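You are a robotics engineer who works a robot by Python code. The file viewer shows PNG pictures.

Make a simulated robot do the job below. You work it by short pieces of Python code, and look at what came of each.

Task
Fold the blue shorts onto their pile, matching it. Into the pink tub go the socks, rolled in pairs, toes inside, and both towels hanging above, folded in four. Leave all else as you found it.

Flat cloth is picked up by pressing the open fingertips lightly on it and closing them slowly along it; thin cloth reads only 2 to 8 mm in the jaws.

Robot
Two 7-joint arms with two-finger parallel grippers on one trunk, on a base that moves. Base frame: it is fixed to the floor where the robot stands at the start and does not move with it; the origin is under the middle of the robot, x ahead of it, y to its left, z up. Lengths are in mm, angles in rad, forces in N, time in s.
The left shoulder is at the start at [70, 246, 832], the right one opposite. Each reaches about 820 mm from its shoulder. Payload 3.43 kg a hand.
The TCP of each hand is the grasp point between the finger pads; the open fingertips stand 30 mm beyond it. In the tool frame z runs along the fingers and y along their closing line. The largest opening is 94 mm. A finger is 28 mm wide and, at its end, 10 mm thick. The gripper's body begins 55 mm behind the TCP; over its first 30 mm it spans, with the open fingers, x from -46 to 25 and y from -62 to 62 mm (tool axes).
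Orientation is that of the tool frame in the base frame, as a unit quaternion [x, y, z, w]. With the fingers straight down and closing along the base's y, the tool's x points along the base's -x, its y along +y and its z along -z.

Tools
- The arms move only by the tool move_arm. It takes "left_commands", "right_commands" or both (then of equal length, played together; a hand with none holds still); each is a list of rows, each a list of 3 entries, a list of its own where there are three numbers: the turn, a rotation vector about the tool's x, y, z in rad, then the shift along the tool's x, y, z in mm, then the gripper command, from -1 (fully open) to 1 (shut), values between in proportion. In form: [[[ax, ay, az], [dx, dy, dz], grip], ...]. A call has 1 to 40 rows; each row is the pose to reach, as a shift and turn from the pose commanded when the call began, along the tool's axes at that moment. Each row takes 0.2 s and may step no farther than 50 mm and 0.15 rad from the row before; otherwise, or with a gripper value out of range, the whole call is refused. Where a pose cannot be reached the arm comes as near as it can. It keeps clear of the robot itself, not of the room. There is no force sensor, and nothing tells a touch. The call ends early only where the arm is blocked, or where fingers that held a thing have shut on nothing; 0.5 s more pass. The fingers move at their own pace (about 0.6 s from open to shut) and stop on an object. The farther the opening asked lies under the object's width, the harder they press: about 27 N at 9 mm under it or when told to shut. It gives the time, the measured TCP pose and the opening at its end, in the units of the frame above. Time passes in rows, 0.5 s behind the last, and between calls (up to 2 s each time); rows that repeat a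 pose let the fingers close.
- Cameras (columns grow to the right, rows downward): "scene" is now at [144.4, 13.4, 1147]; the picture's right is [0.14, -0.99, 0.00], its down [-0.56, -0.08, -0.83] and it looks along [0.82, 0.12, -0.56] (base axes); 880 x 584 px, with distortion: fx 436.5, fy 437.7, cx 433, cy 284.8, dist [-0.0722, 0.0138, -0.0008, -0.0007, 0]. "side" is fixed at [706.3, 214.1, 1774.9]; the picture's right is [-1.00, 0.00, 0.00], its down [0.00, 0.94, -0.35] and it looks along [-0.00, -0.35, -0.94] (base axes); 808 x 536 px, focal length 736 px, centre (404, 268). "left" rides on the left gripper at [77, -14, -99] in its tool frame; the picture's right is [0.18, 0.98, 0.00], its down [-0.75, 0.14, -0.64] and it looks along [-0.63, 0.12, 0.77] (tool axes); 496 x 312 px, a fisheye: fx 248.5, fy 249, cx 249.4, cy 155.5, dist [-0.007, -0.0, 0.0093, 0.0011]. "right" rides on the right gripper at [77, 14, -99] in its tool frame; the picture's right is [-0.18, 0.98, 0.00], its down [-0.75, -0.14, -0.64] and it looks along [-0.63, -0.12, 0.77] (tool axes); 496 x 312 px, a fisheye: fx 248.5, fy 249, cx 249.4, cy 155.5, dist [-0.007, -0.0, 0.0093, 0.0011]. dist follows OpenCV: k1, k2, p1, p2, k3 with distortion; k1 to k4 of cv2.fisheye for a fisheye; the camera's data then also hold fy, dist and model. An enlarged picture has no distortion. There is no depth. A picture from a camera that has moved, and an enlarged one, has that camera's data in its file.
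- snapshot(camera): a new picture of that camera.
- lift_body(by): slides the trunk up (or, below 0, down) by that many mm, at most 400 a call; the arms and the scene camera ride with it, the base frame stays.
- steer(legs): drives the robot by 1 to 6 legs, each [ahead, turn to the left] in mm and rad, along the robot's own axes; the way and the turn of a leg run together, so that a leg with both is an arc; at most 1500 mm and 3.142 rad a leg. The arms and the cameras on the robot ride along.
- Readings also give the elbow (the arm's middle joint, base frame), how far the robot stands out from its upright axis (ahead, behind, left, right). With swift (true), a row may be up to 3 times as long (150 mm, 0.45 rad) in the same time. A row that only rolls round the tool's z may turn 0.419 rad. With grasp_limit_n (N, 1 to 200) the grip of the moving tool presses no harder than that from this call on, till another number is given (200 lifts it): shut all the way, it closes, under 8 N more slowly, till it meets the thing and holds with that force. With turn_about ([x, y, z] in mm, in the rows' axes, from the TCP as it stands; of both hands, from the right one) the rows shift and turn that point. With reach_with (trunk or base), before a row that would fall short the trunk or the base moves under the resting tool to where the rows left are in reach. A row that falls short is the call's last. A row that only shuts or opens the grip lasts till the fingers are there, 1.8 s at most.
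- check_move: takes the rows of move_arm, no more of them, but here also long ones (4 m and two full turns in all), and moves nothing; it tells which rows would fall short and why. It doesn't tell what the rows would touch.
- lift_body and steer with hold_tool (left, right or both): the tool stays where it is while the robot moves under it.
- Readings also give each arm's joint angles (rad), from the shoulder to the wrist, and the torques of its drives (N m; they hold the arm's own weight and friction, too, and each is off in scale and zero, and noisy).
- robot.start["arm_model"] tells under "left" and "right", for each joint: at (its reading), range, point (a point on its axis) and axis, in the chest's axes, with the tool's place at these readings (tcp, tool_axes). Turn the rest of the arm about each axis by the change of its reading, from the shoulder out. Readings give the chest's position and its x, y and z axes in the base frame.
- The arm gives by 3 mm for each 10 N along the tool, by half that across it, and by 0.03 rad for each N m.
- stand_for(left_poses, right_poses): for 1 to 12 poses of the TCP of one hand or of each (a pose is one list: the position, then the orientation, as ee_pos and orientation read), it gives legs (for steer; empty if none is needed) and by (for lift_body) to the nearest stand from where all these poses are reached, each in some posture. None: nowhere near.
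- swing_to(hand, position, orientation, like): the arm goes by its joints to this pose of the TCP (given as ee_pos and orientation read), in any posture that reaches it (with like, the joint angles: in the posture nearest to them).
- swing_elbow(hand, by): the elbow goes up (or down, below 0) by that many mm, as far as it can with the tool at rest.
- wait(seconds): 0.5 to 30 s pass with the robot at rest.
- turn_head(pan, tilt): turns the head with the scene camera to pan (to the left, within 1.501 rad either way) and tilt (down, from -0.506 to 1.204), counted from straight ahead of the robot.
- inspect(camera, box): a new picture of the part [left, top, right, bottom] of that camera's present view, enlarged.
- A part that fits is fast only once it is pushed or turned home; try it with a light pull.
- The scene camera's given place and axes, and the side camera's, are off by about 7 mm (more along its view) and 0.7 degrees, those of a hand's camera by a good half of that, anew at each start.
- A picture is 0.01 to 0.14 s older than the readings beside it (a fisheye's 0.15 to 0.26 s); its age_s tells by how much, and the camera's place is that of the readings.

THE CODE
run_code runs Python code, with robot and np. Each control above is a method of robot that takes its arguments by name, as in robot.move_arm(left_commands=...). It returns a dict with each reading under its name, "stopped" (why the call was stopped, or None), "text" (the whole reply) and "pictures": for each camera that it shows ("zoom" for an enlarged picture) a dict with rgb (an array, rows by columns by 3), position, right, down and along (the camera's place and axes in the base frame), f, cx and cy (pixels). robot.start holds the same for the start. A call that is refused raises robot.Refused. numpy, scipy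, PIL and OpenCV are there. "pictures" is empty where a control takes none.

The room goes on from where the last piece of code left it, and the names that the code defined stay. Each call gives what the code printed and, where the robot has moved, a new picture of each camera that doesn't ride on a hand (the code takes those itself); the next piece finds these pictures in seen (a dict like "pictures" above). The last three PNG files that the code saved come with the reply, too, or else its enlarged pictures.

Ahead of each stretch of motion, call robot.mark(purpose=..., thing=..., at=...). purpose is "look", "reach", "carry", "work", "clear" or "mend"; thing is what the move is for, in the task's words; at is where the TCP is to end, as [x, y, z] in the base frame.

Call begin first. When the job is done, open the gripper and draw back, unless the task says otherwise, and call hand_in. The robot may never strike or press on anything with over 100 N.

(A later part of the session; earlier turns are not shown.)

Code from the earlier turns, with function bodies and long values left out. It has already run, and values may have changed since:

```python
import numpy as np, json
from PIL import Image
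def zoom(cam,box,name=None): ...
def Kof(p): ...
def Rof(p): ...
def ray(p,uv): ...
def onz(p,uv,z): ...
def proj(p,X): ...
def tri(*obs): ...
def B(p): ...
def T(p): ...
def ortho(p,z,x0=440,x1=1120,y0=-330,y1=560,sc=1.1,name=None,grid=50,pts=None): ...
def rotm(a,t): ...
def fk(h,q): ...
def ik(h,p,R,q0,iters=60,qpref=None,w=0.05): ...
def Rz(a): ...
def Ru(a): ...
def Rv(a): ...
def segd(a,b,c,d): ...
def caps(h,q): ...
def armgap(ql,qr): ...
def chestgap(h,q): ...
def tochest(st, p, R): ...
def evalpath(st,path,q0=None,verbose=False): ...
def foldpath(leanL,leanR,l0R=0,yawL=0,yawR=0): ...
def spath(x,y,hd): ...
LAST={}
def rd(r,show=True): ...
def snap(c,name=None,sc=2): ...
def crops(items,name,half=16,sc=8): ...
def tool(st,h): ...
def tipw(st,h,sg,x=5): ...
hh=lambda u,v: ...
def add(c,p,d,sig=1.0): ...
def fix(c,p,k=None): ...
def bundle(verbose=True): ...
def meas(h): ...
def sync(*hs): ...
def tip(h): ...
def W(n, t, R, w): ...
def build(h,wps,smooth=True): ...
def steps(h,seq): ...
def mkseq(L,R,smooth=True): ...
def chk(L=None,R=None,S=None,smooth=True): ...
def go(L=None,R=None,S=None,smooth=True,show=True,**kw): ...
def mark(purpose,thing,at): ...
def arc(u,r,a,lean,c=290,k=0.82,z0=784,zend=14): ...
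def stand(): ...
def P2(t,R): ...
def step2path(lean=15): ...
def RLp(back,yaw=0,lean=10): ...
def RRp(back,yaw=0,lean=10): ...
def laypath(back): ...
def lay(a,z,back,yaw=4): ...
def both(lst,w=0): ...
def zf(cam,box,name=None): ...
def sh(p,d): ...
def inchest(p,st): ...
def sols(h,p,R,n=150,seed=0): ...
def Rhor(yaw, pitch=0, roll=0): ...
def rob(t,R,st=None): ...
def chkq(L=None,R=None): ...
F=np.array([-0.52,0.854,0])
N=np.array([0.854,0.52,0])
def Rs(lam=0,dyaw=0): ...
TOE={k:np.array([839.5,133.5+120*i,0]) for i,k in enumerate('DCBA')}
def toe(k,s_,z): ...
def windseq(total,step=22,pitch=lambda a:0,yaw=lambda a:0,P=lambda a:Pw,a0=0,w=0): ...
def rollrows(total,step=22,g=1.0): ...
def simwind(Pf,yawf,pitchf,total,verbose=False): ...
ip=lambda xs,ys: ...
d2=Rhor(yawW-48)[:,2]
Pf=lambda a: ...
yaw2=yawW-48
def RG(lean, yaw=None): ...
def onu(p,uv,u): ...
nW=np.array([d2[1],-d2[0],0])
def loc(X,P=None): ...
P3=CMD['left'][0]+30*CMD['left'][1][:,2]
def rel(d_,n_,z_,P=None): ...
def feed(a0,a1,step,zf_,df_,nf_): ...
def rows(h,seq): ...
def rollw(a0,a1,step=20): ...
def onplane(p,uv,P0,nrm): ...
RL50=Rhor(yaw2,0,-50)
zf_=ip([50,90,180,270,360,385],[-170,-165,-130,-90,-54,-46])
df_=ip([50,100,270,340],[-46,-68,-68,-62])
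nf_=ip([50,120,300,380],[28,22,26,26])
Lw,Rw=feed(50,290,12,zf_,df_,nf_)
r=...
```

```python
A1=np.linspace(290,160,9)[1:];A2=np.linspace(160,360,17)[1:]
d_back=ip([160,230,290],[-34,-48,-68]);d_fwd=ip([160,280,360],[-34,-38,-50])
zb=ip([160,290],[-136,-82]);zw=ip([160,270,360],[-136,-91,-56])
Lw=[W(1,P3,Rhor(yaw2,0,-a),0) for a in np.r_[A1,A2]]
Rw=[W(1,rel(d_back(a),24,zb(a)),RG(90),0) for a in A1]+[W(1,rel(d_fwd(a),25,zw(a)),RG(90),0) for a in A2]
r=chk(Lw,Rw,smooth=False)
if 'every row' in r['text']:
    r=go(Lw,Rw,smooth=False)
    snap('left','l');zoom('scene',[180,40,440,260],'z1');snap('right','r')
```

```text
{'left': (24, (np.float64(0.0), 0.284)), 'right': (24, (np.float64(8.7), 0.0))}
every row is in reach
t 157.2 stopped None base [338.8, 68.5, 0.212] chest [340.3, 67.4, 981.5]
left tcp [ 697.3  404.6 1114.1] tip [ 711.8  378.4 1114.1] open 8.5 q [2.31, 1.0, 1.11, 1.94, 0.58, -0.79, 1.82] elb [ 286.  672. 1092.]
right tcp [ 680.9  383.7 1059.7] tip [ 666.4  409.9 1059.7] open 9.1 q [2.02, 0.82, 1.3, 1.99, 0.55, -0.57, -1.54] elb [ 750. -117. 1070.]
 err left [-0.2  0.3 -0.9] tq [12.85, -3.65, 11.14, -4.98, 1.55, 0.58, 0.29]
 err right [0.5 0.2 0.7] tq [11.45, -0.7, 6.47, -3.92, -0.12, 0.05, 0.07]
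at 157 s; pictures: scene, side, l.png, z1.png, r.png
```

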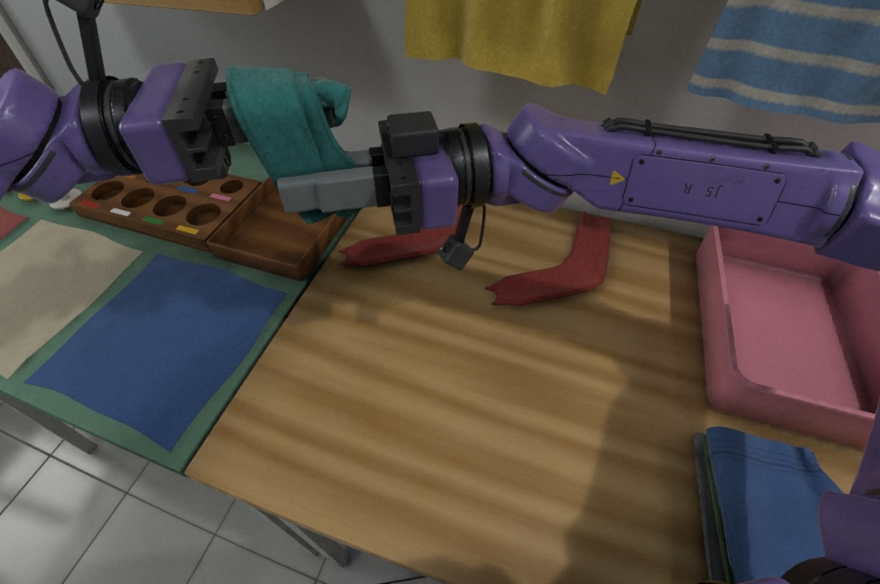

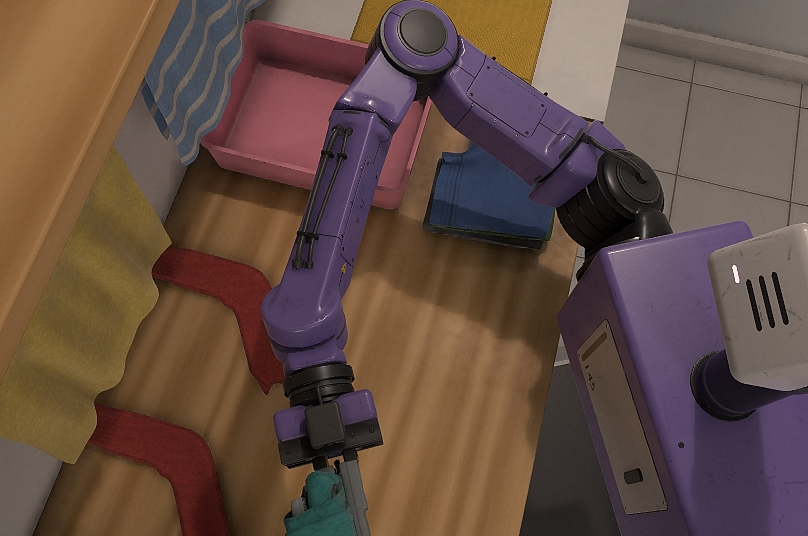

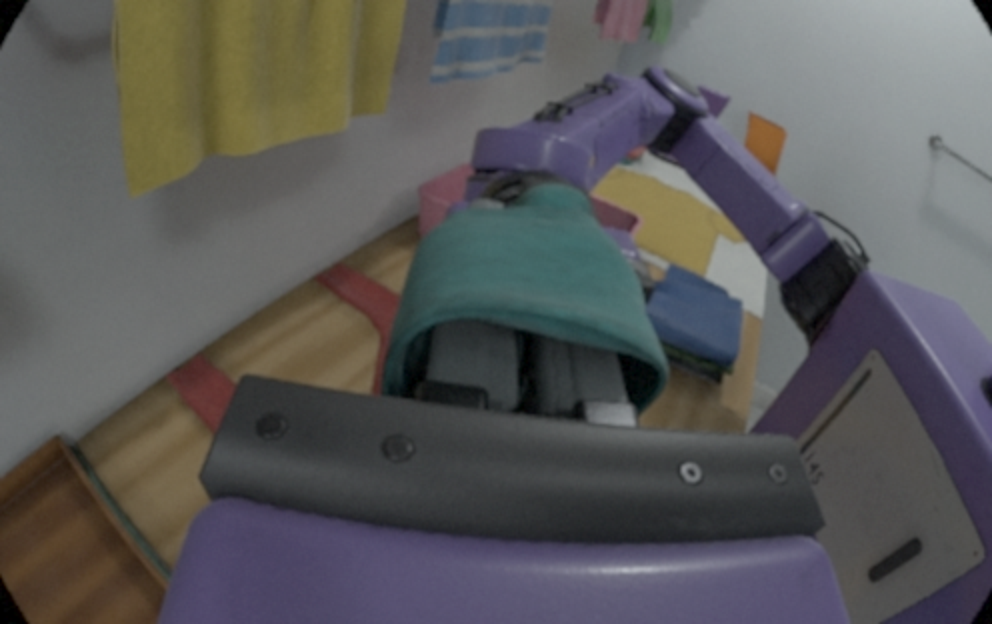

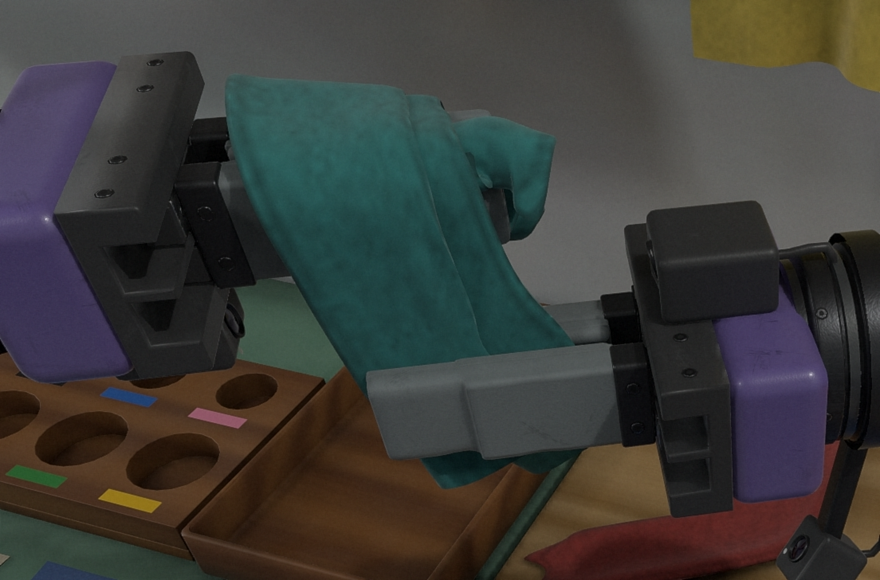

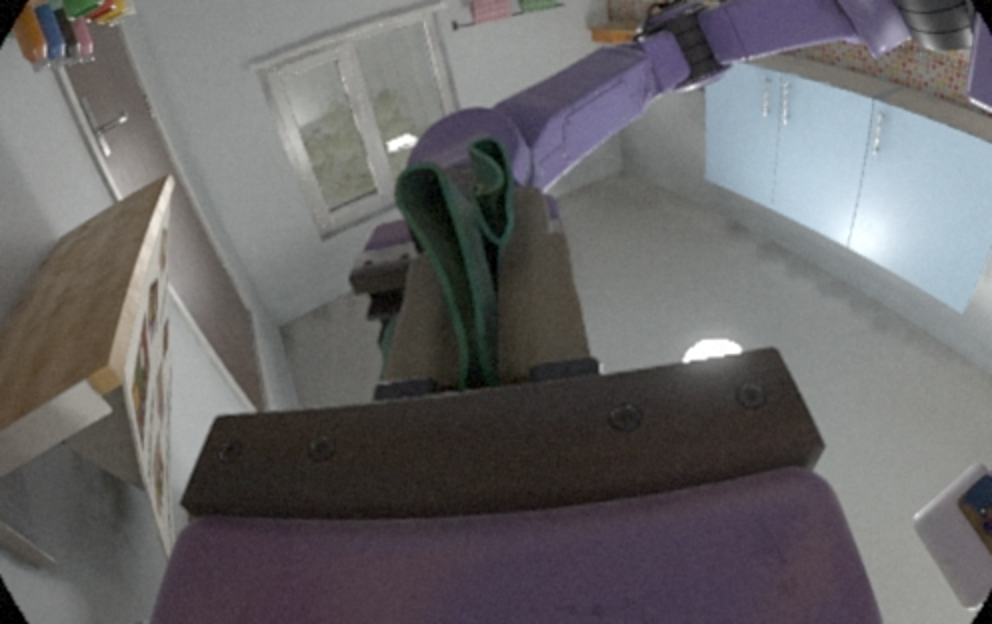

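```python
zf_=ip([360,390],[-56,-45]);df_=ip([360,400],[-50,-58]);nf_=ip([360,440],[25,27])
Lw,Rw=feed(360,438,10,zf_,df_,nf_)
r=chk(Lw,Rw,smooth=False)
if 'every row' in r['text']:
    r=go(Lw,Rw,smooth=False)
    snap('left','l');zoom('scene',[180,40,440,260],'z1');snap('right','r')
```

```text
{'left': (8, (0, 0.17)), 'right': (8, (np.float64(4.1), 0.0))}
every row is in reach
t 159.6 stopped None base [338.8, 68.5, 0.212] chest [340.4, 67.5, 981.8]
left tcp [ 699.3  407.5 1110.1] tip [ 713.9  381.3 1110. ] open 8.1 q [2.54, 0.9, 0.81, 1.94, 0.88, -0.88, 2.97] elb [ 281.  652. 1133.]
right tcp [ 671.5  388.3 1076.4] tip [ 656.9  414.5 1076.5] open 9.1 q [2.05, 0.8, 1.32, 1.99, 0.56, -0.55, -1.52] elb [ 749. -113. 1078.]
 err left [ 1.8  3.2 -4.9] tq [19.17, -3.27, 17.44, -4.41, 4.12, -0.84, 1.18]
 err right [-3.4 -1.2  6.4] tq [4.44, -0.2, -2.22, -5.75, -1.42, 1.72, 0.05]
at 160 s; pictures: scene, side, l.png, z1.png, r.png
```

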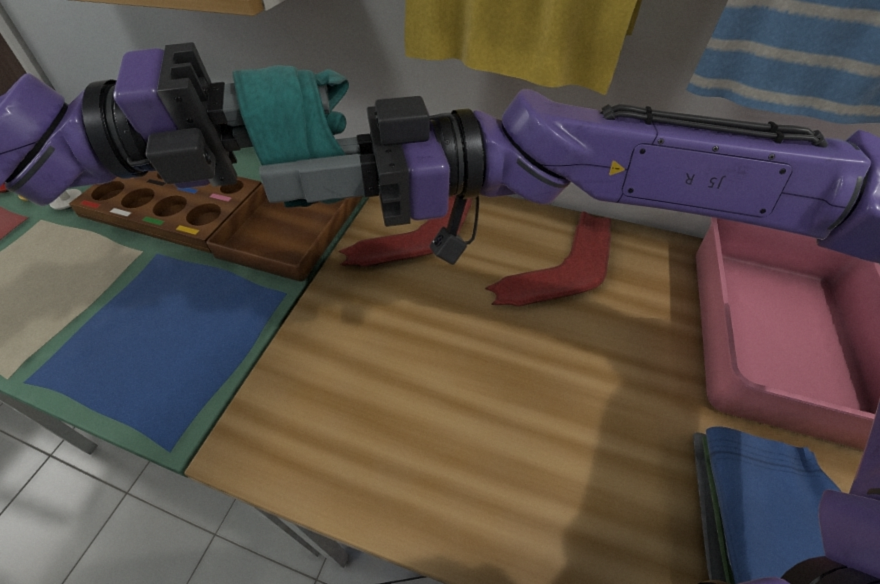

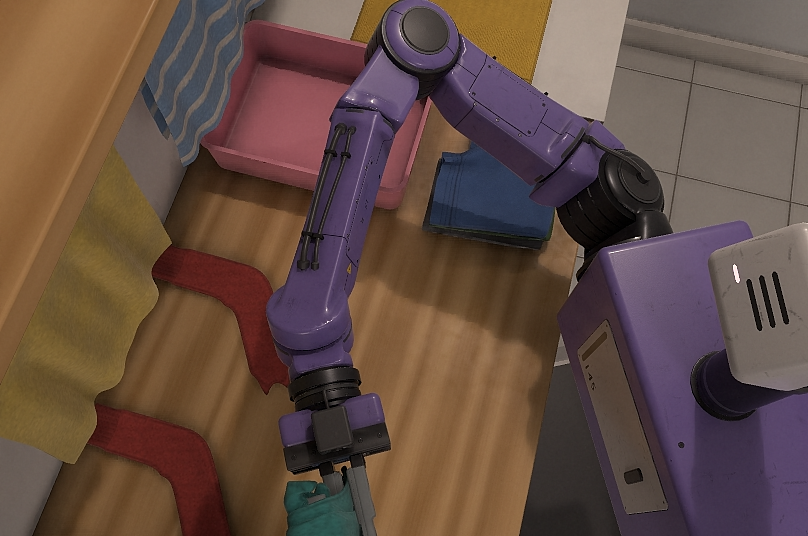

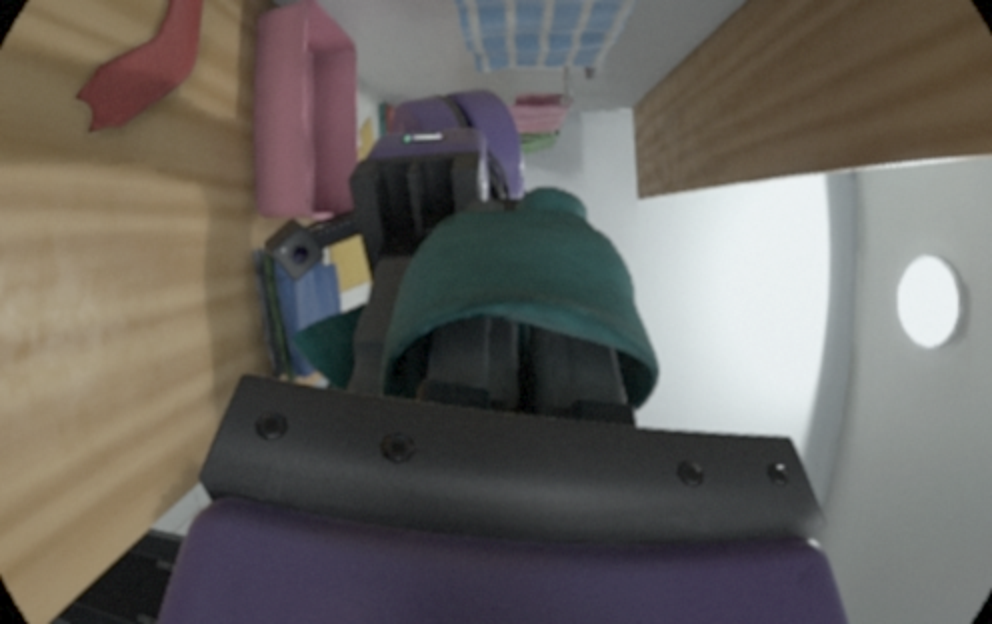

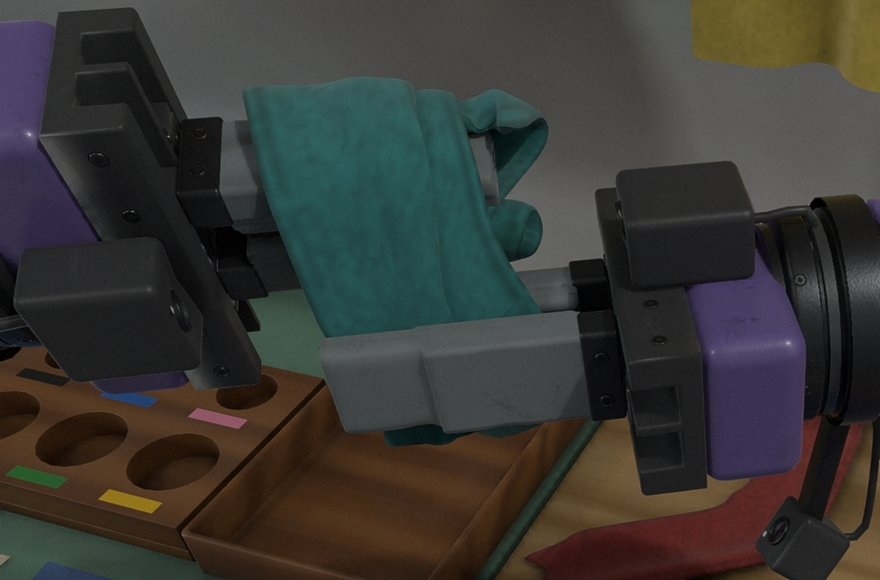

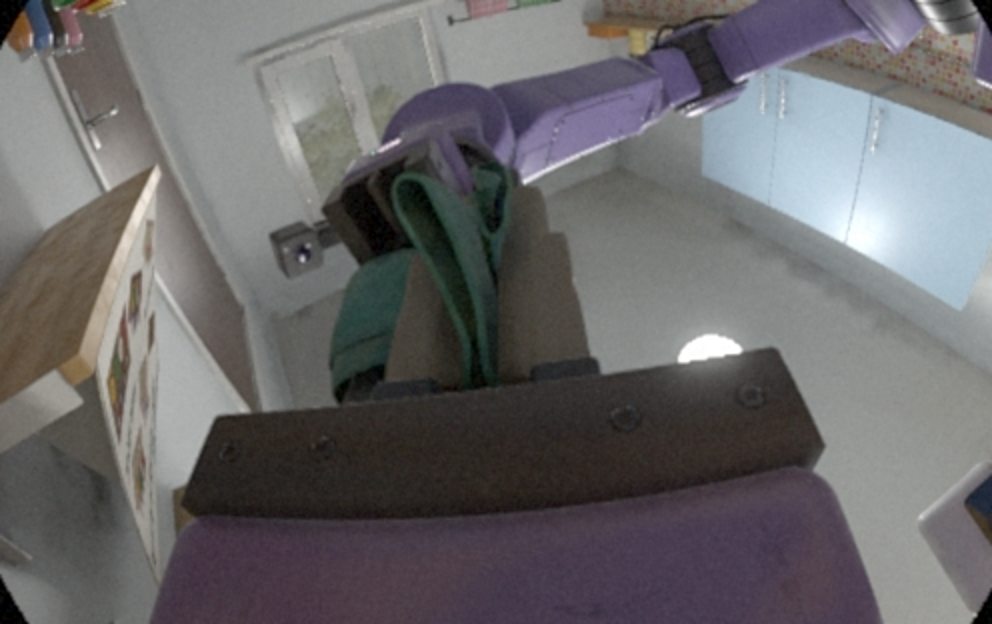

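```python
Rw=[W(2,rel(-58,27,-45),RG(90),26),W(3,rel(-45,12,-50),RG(88),84),W(5,rel(-32,6,-30),RG(50),92),W(5,rel(-29,4,-20),RG(10),88)]
r=chk(None,Rw)
if 'every row' in r['text']:
    mark('reach','teal socks',rel(-24,4,10))
    r=go(None,Rw,grasp_limit_n=200)
    snap('left','l');zoom('scene',[180,10,440,230],'z1');snap('right','r')
```

```text
{'right': (15, (np.float64(9.2), 0.14))}
every row is in reach
t 163.9 stopped None base [338.8, 68.5, 0.212] chest [340.3, 67.6, 982.3]
left tcp [ 697.1  405.  1115.8] tip [ 711.6  378.7 1115.9] open 8.7 q [2.55, 0.9, 0.81, 1.94, 0.9, -0.88, 3.0] elb [ 280.  651. 1136.]
right tcp [ 696.4  397.3 1124.5] tip [ 693.9  401.9 1095. ] open 87.2 q [2.69, -0.05, 0.86, 1.06, 0.46, -1.96, -0.18] elb [ 597.   63. 1233.]
 err right [-0.7  0.4 -0. ] tq [12.26, 6.6, 2.49, -9.25, -0.03, 0.17, 0.02]
at 165 s; pictures: scene, side, l.png, z1.png, r.png
```

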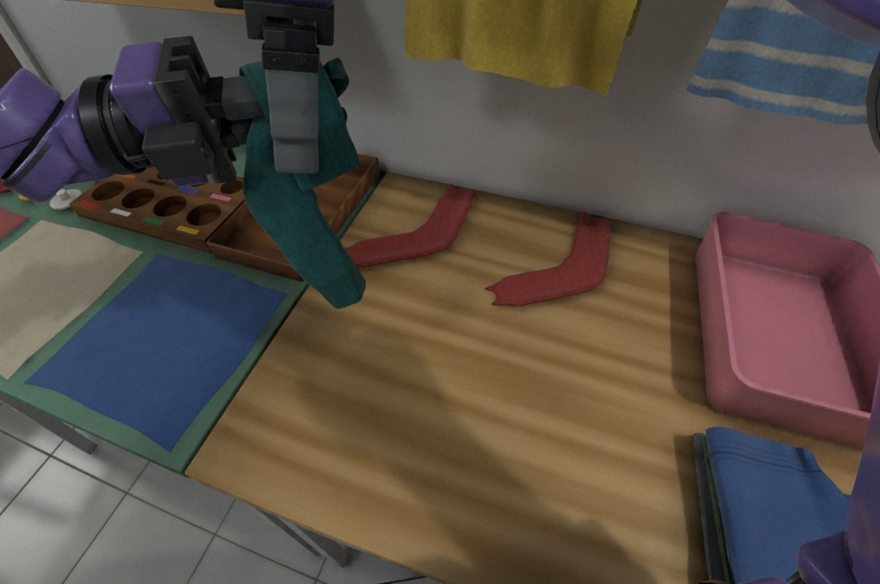

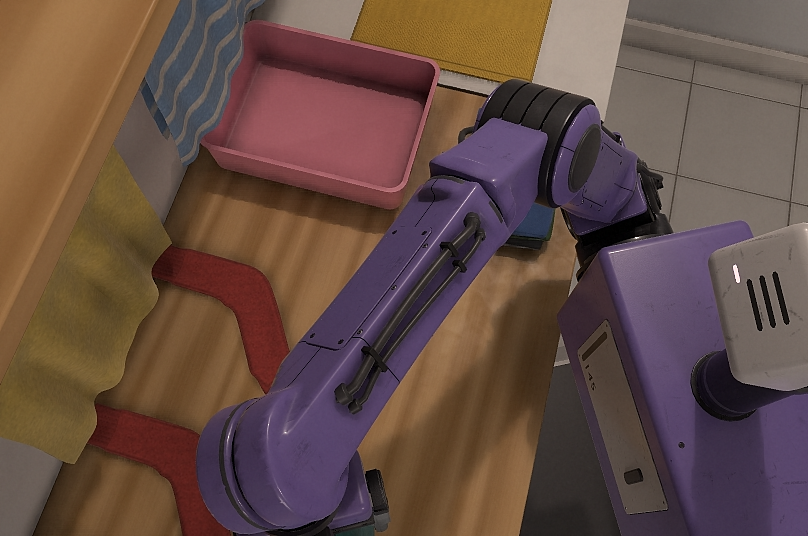

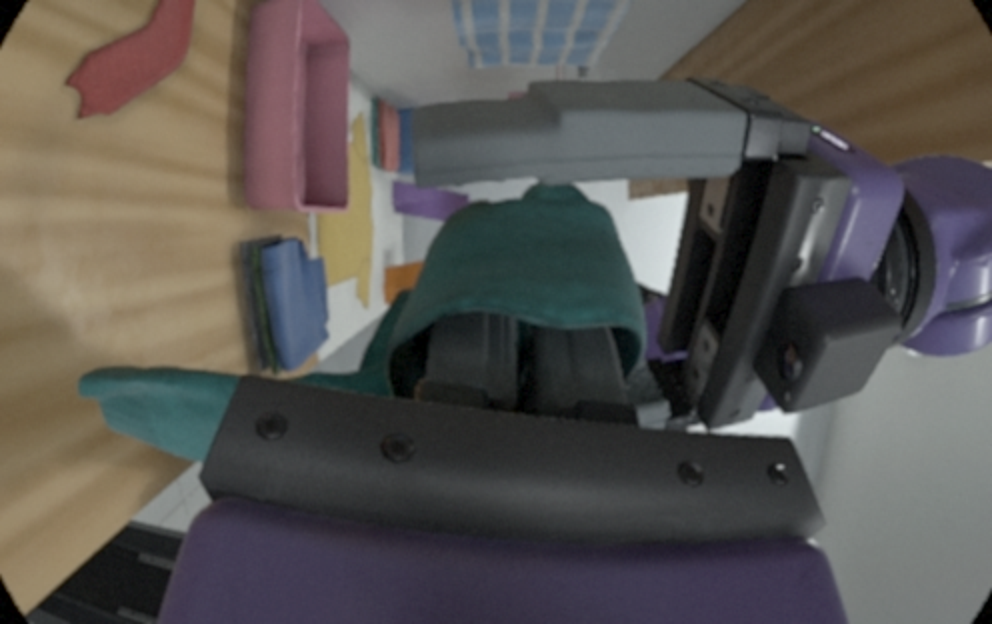

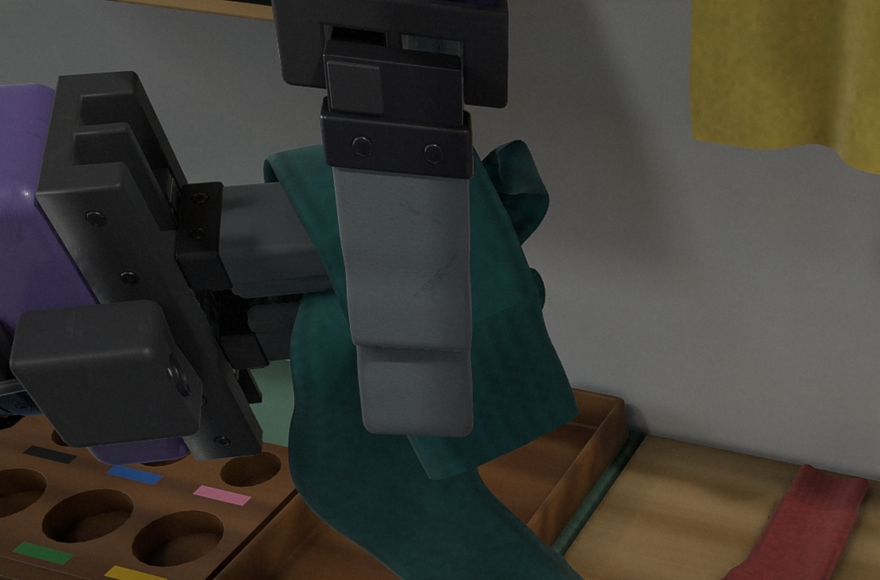

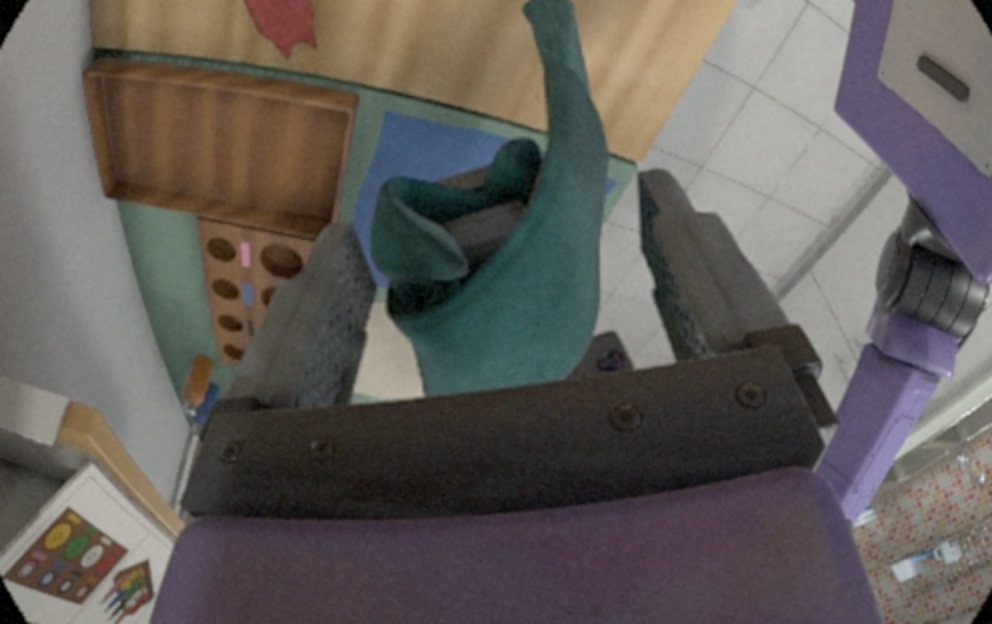

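```python
Rw=[W(4,rel(30,3,-15),RG(35),88),W(4,rel(80,10,-60),RG(62),88),W(4,rel(90,12,-125),RG(85),84)]
Lw=[W(3,P3,Rhor(yaw2,0,-438),0)]+rollw(438,55,21)
r=chk(Lw,Rw)
if 'every row' in r['text']:
    mark('mend','teal socks',rel(120,12,-123))
    r=go(Lw,Rw)
    snap('left','l');a=zf('scene',[180,40,460,340],'z1');b=zf('right',[170,0,340,200],'z2')
```

```text
{'left': (22, (np.float64(0.0), 0.352)), 'right': (22, (np.float64(23.0), 0.118))}
every row is in reach
t 172.1 stopped None base [338.8, 68.5, 0.212] chest [340.4, 67.3, 982.4]
left tcp [ 697.8  404.7 1115.9] tip [ 712.3  378.5 1115.9] open 8.6 q [1.34, 0.94, 2.23, 1.94, -0.36, -0.85, -2.76] elb [333. 686. 957.]
right tcp [759.6 267.4 992.9] tip [745.2 293.6 990.2] open 84.2 q [2.23, 1.12, 0.9, 1.99, 0.52, -0.98, -1.46] elb [ 713. -201. 1058.]
 err left [0.3 0.5 0.9] tq [11.32, 0.75, 9.09, 0.01, 0.39, 0.91, -0.1]
 err right [0.2 0.2 0.3] tq [11.83, -3.06, 8.45, -3.89, 0.67, 0.06, 0.08]
at 173 s; pictures: scene, side, l.png, z1.png, z2.png
```

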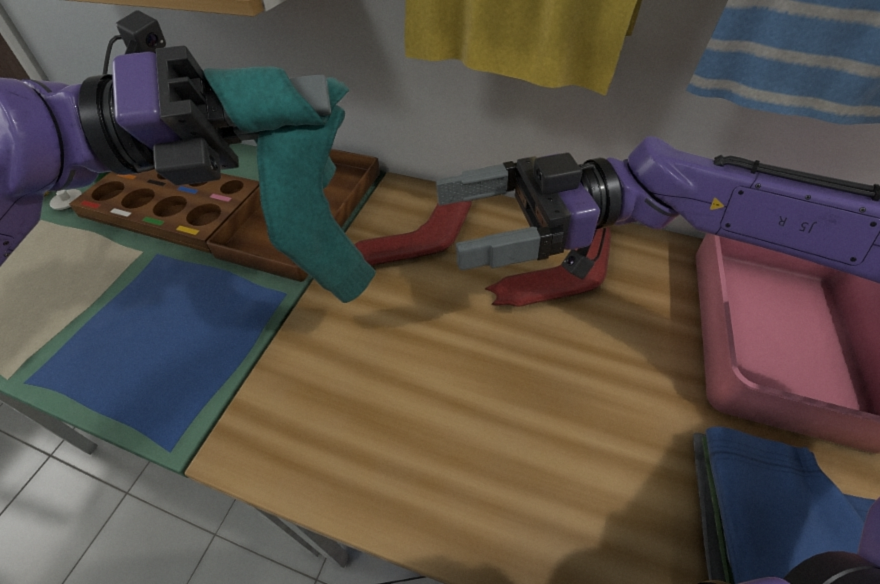

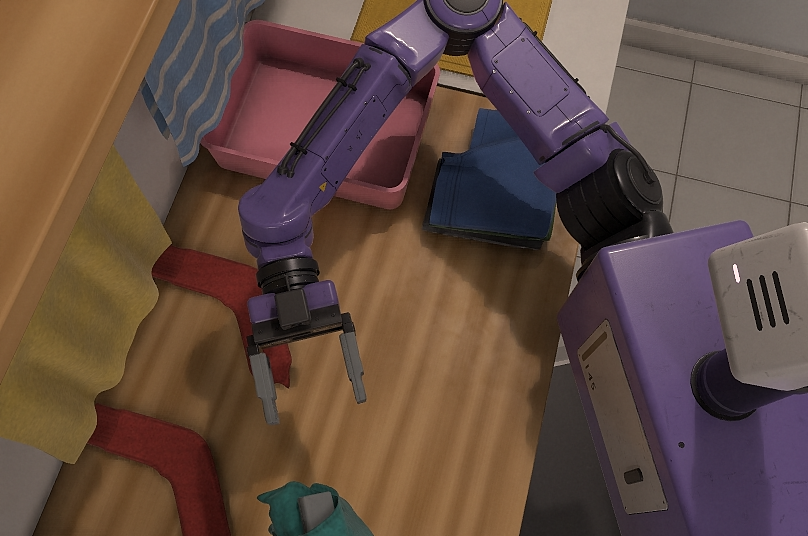

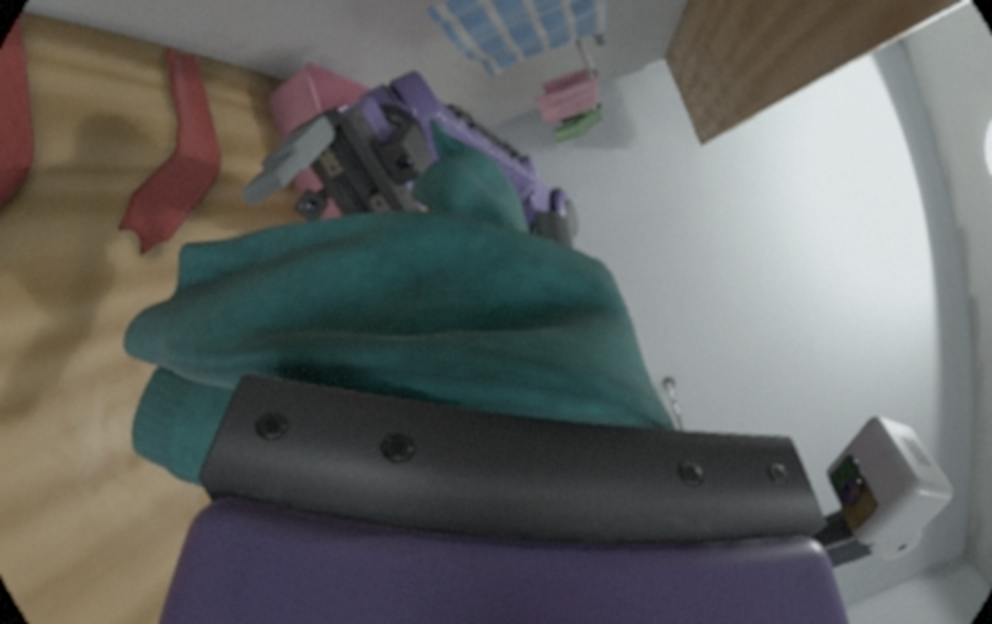

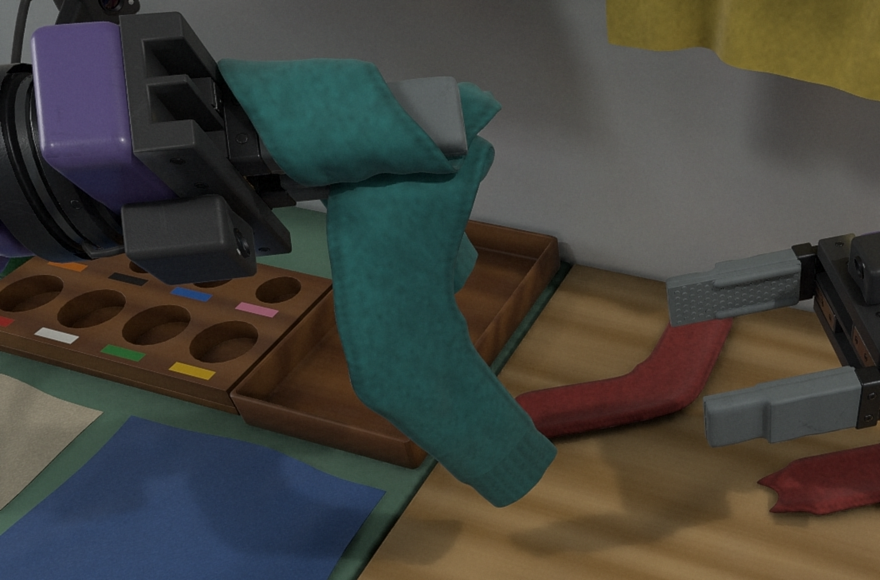

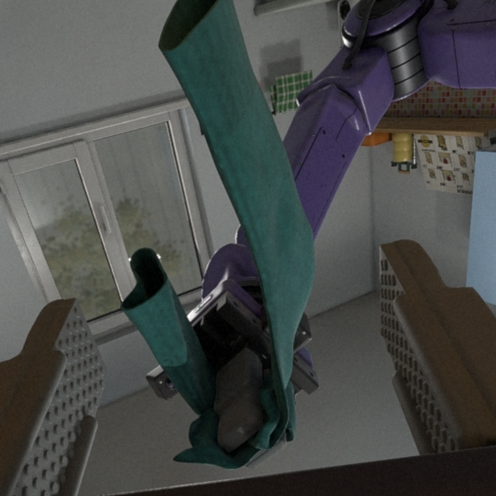

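```python
ps=snap('scene'); pd=snap('side'); pl=snap('left'); pr=snap('right')
def gam(im,g=0.7): return (255*(im/255.)**g).astype(np.uint8)
Image.fromarray(gam(ps['rgb'])).resize((1320,876),Image.BICUBIC).save('a.png')
Image.fromarray(gam(pd['rgb'])).resize((1212,804),Image.BICUBIC).save('b.png')
Image.fromarray(np.hstack([gam(pl['rgb']),gam(pr['rgb'])])).resize((1984,624),Image.BICUBIC).save('c.png')
print(P3,d2,nW,F,N,TOE)
rd(LAST)
```

```text
[ 712.  378. 1115.] [ 0.48 -0.88  0.  ] [-0.88 -0.48  0.  ] [-0.52  0.85  0.  ] [0.85 0.52 0.  ] {'D': array([839.5, 133.5,   0. ]), 'C': array([839.5, 253.5,   0. ]), 'B': array([839.5, 373.5,   0. ]), 'A': array([839.5, 493.5,   0. ])}
t 172.1 stopped None base [338.8, 68.5, 0.212] chest [340.4, 67.3, 982.4]
left tcp [ 697.8  404.7 1115.9] tip [ 712.3  378.5 1115.9] open 8.6 q [1.34, 0.94, 2.23, 1.94, -0.36, -0.85, -2.76] elb [333. 686. 957.]
right tcp [759.6 267.4 992.9] tip [745.2 293.6 990.2] open 84.2 q [2.23, 1.12, 0.9, 1.99, 0.52, -0.98, -1.46] elb [ 713. -201. 1058.]
at 173 s; pictures: a.png, b.png, c.png
```

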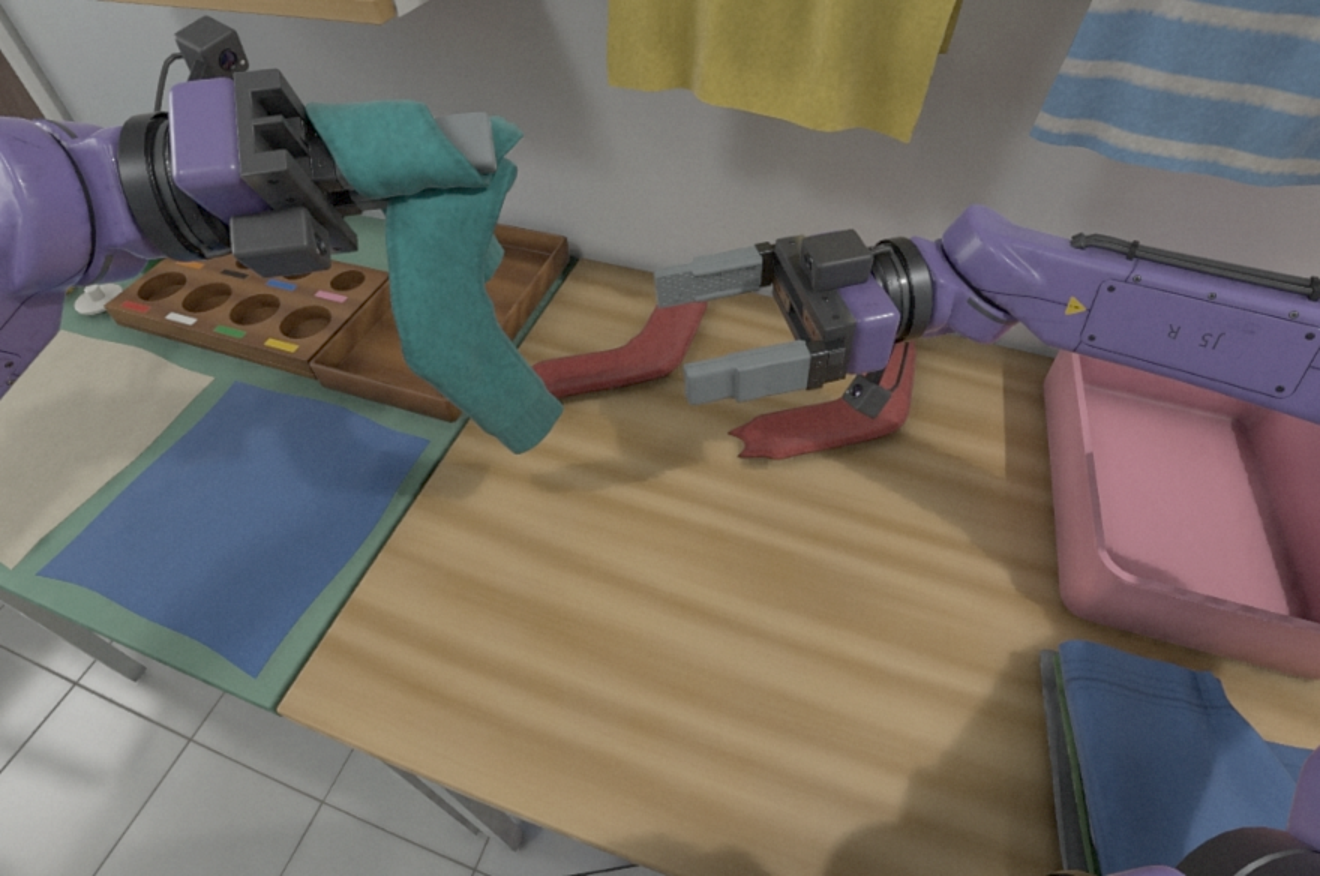

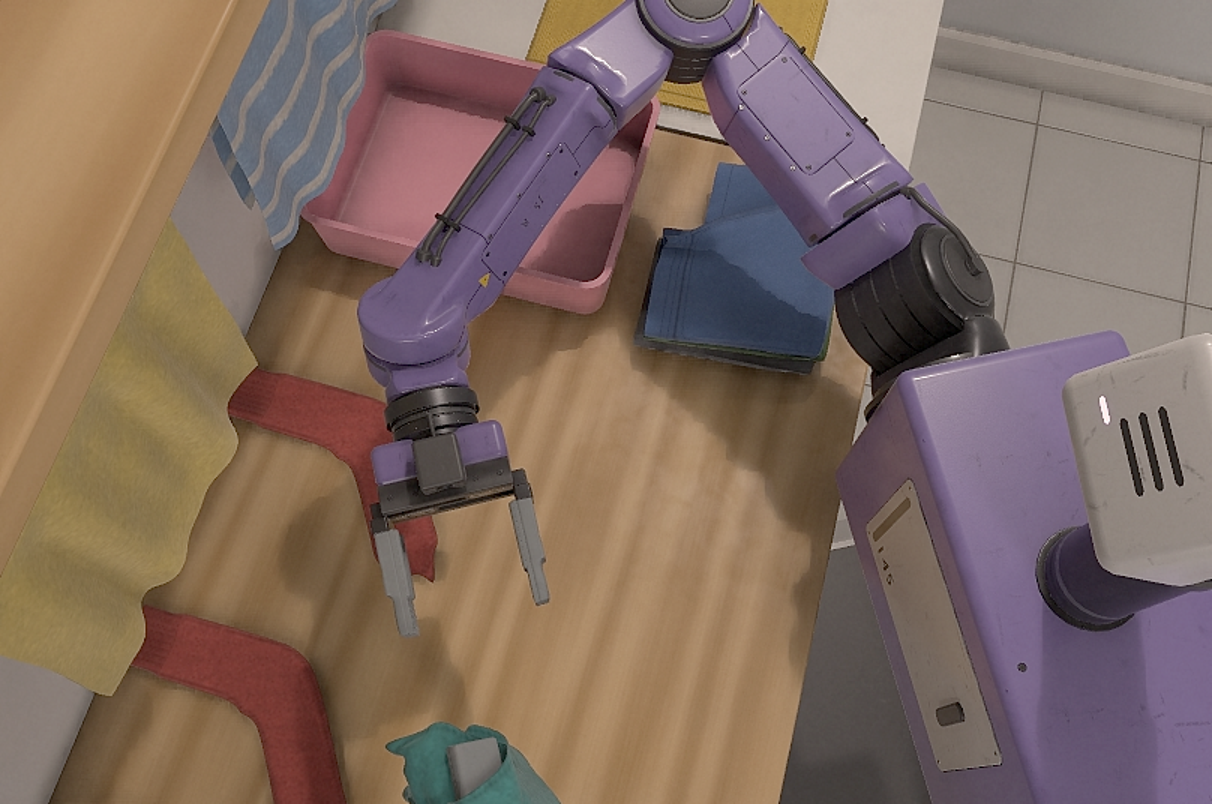

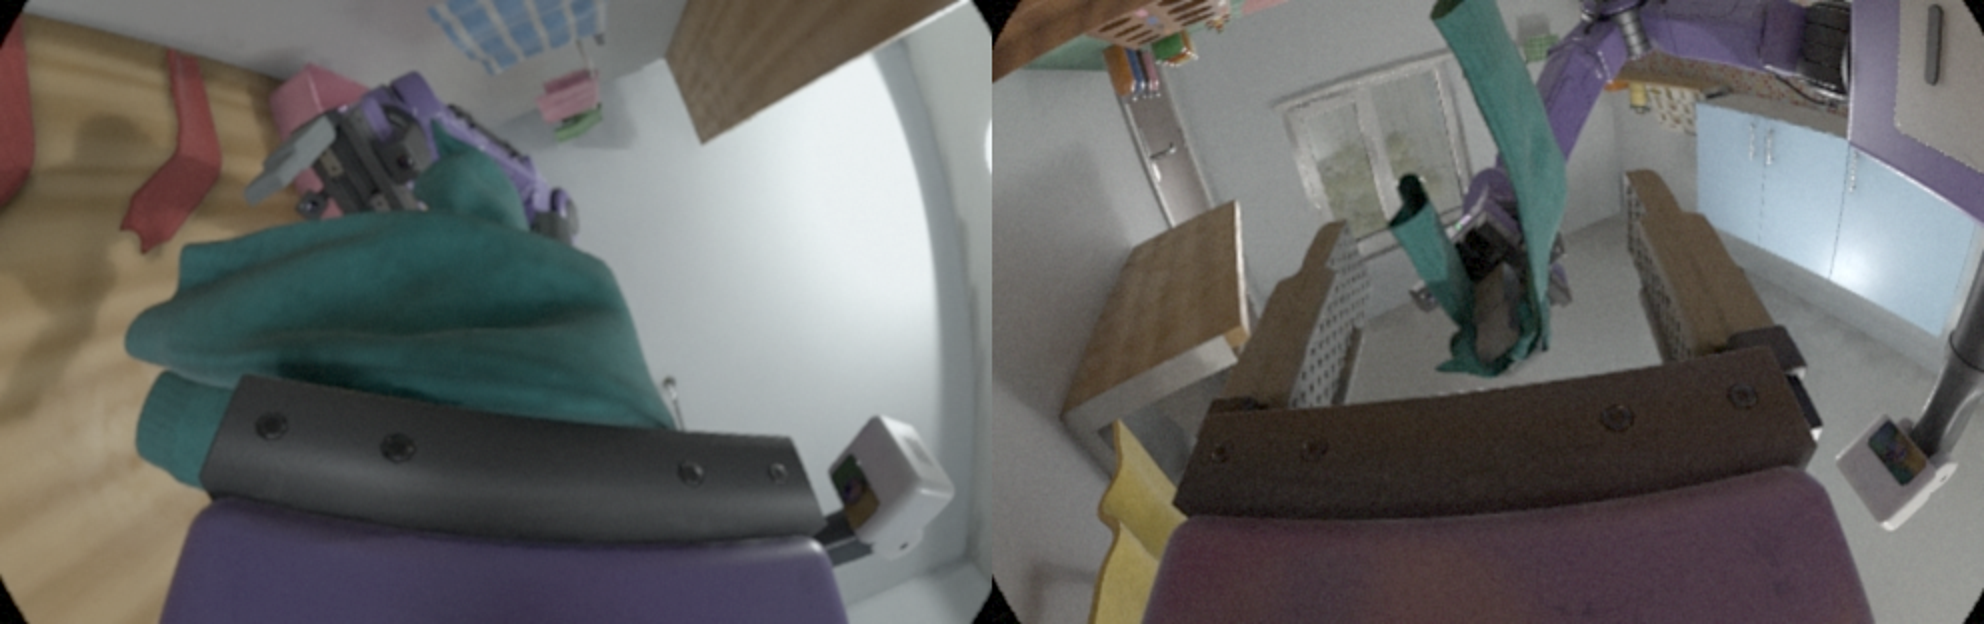

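```python
for h in ('left','right'):
    print([np.round(j['range'],2).tolist() for j in robot.start['arm_model'][h]['joints']] if 'joints' in robot.start['arm_model'][h] else robot.start['arm_model'][h].keys())
for pit,dd,dz in [(-60,-30,-60),(-75,-40,-70),(-85,-50,-70),(-75,-40,-100)]:
    Lw=[W(12,rel(dd,0,dz),Rhor(yaw2,pit,-55),0)]
    print(pit,dd,dz); r=chk(Lw,None)
```

```text
dict_keys(['at', 'range', 'point', 'axis', 'slides', 'tcp', 'tool_axes'])
dict_keys(['at', 'range', 'point', 'axis', 'slides', 'tcp', 'tool_axes'])
-60 -30 -60
{'left': (12, (np.float64(3.6), 0.087))}
every row is in reach
-75 -40 -70
{'left': (12, (np.float64(4.8), 0.109))}
every row is in reach
-85 -50 -70
{'left': (12, (np.float64(5.3), 0.124))}
every row is in reach
-75 -40 -100
{'left': (12, (np.float64(7.3), 0.109))}
every row is in reach
at 173 s; pictures: scene, side
```

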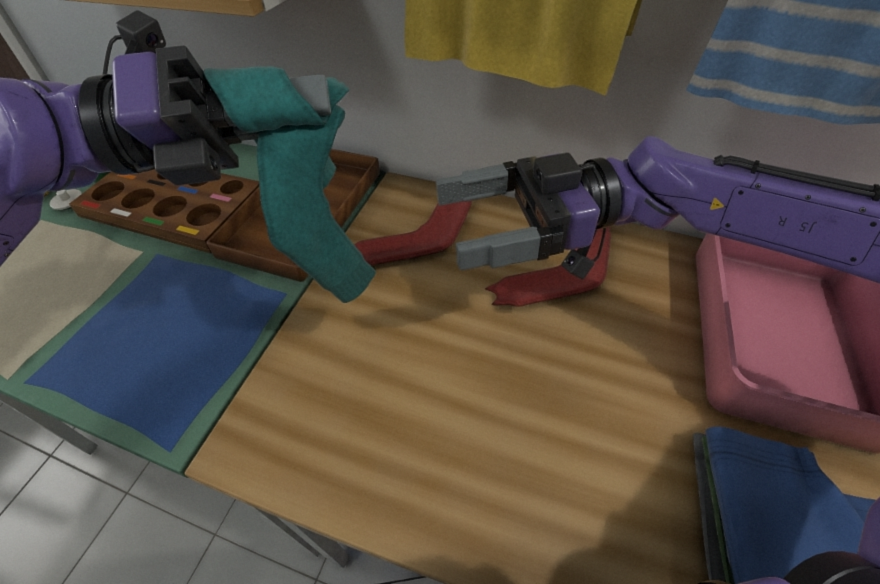

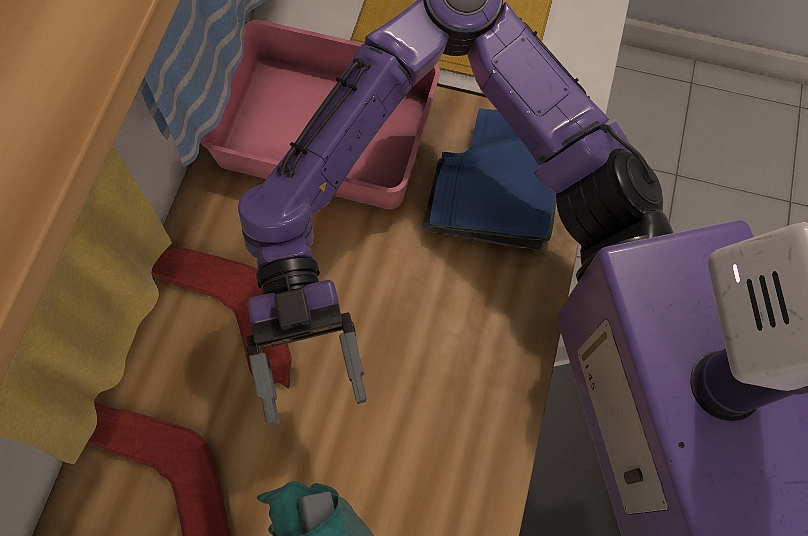

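```python
mark('mend','teal socks',rel(-40,0,-70)+[0,0,29])
r=go([W(10,rel(-40,0,-70),Rhor(yaw2,-78,-55),0),W(2,rel(-40,0,-70),Rhor(yaw2,-78,-55),0)],None,smooth=False)
def trio(name='c'):
    global ps,pd,pl,pr
    ps=snap('scene'); pd=snap('side'); pl=snap('left'); pr=snap('right')
    Image.fromarray(np.hstack([gam(pl['rgb']),gam(pr['rgb'])])).resize((1984,624),Image.BICUBIC).save(name+'.png')
trio()
```

```text
t 176.1 stopped None base [338.8, 68.5, 0.212] chest [340.4, 67.3, 981.5]
left tcp [ 689.8  418.9 1073.9] tip [ 692.7  413.3 1044.6] open 8.6 q [2.16, 0.53, 1.61, 1.51, -0.21, -2.15, -1.87] elb [ 403.  611. 1130.]
right tcp [759.7 267.3 992.8] tip [745.3 293.5 990.1] open 84.2 q [2.23, 1.12, 0.9, 1.99, 0.52, -0.98, -1.46] elb [ 713. -201. 1058.]
 err left [ 0.1  0.5 -0.4] tq [12.04, -0.14, 8.07, -3.25, -0.04, 0.38, -0.05]
at 176 s; pictures: scene, side, c.png
```

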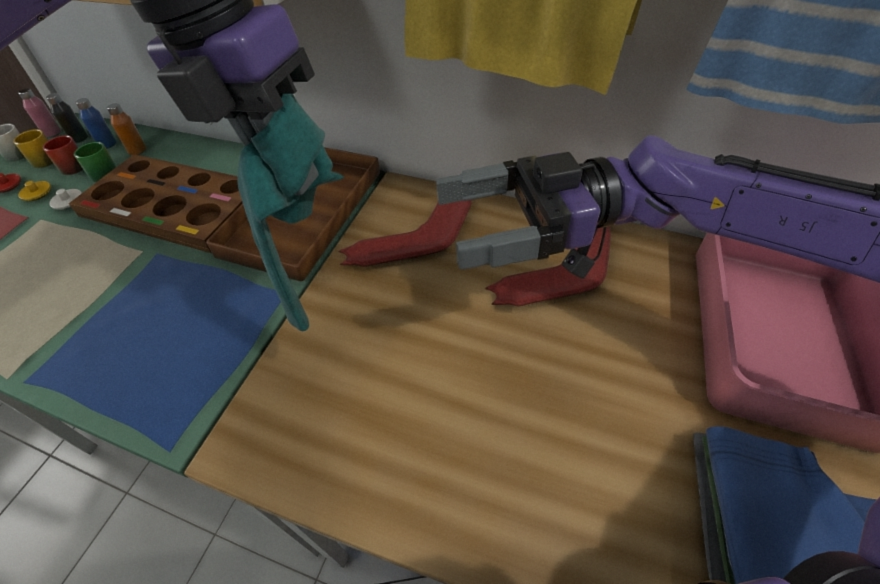

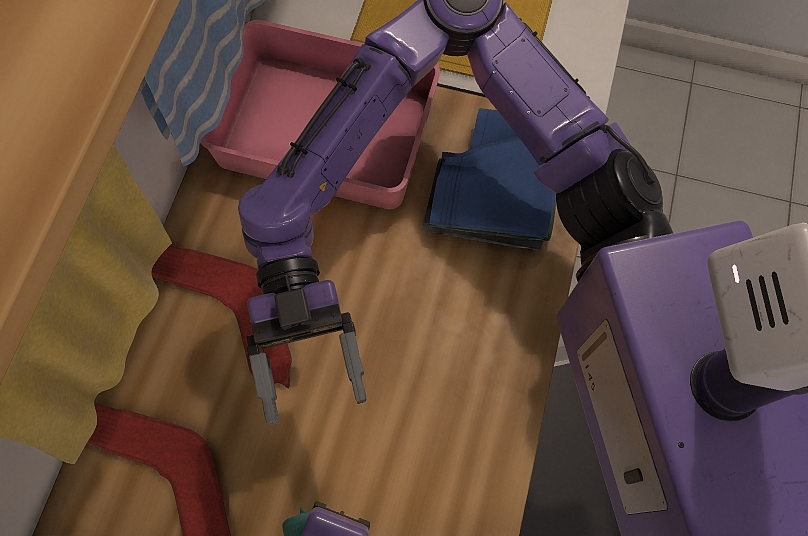

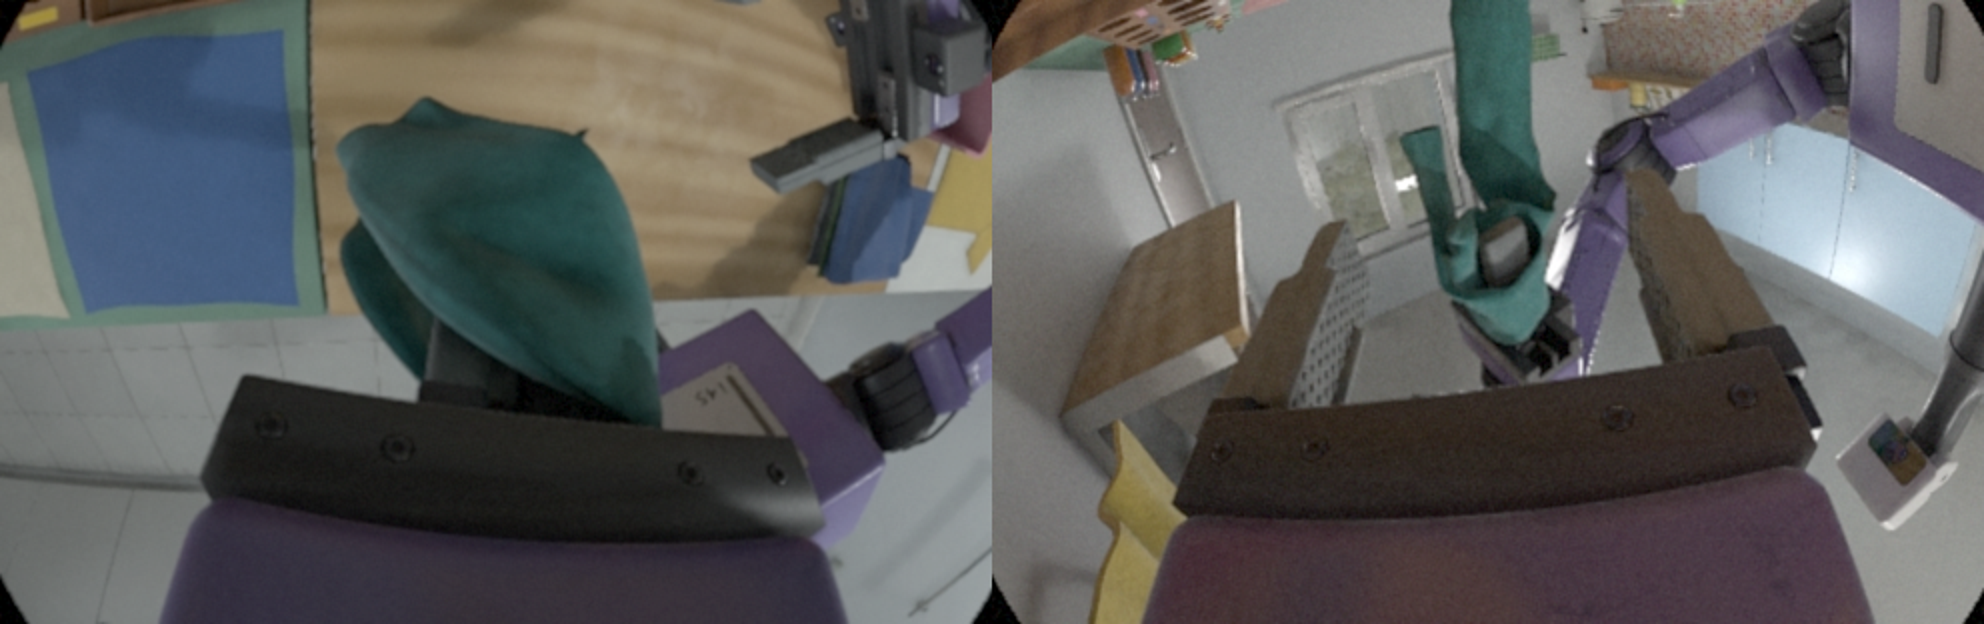

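```python
z1=zoom('scene',[190,60,390,260],'a'); z2=zoom('right',[190,40,320,200],'b'); z3=zoom('left',[130,20,400,250],'c')
for n in 'abc':
    im=np.array(Image.open(n+'.png'));Image.fromarray(gam(im,0.6)).save(n+'.png')
```

```text
at 176 s; pictures: a.png, b.png, c.png
```

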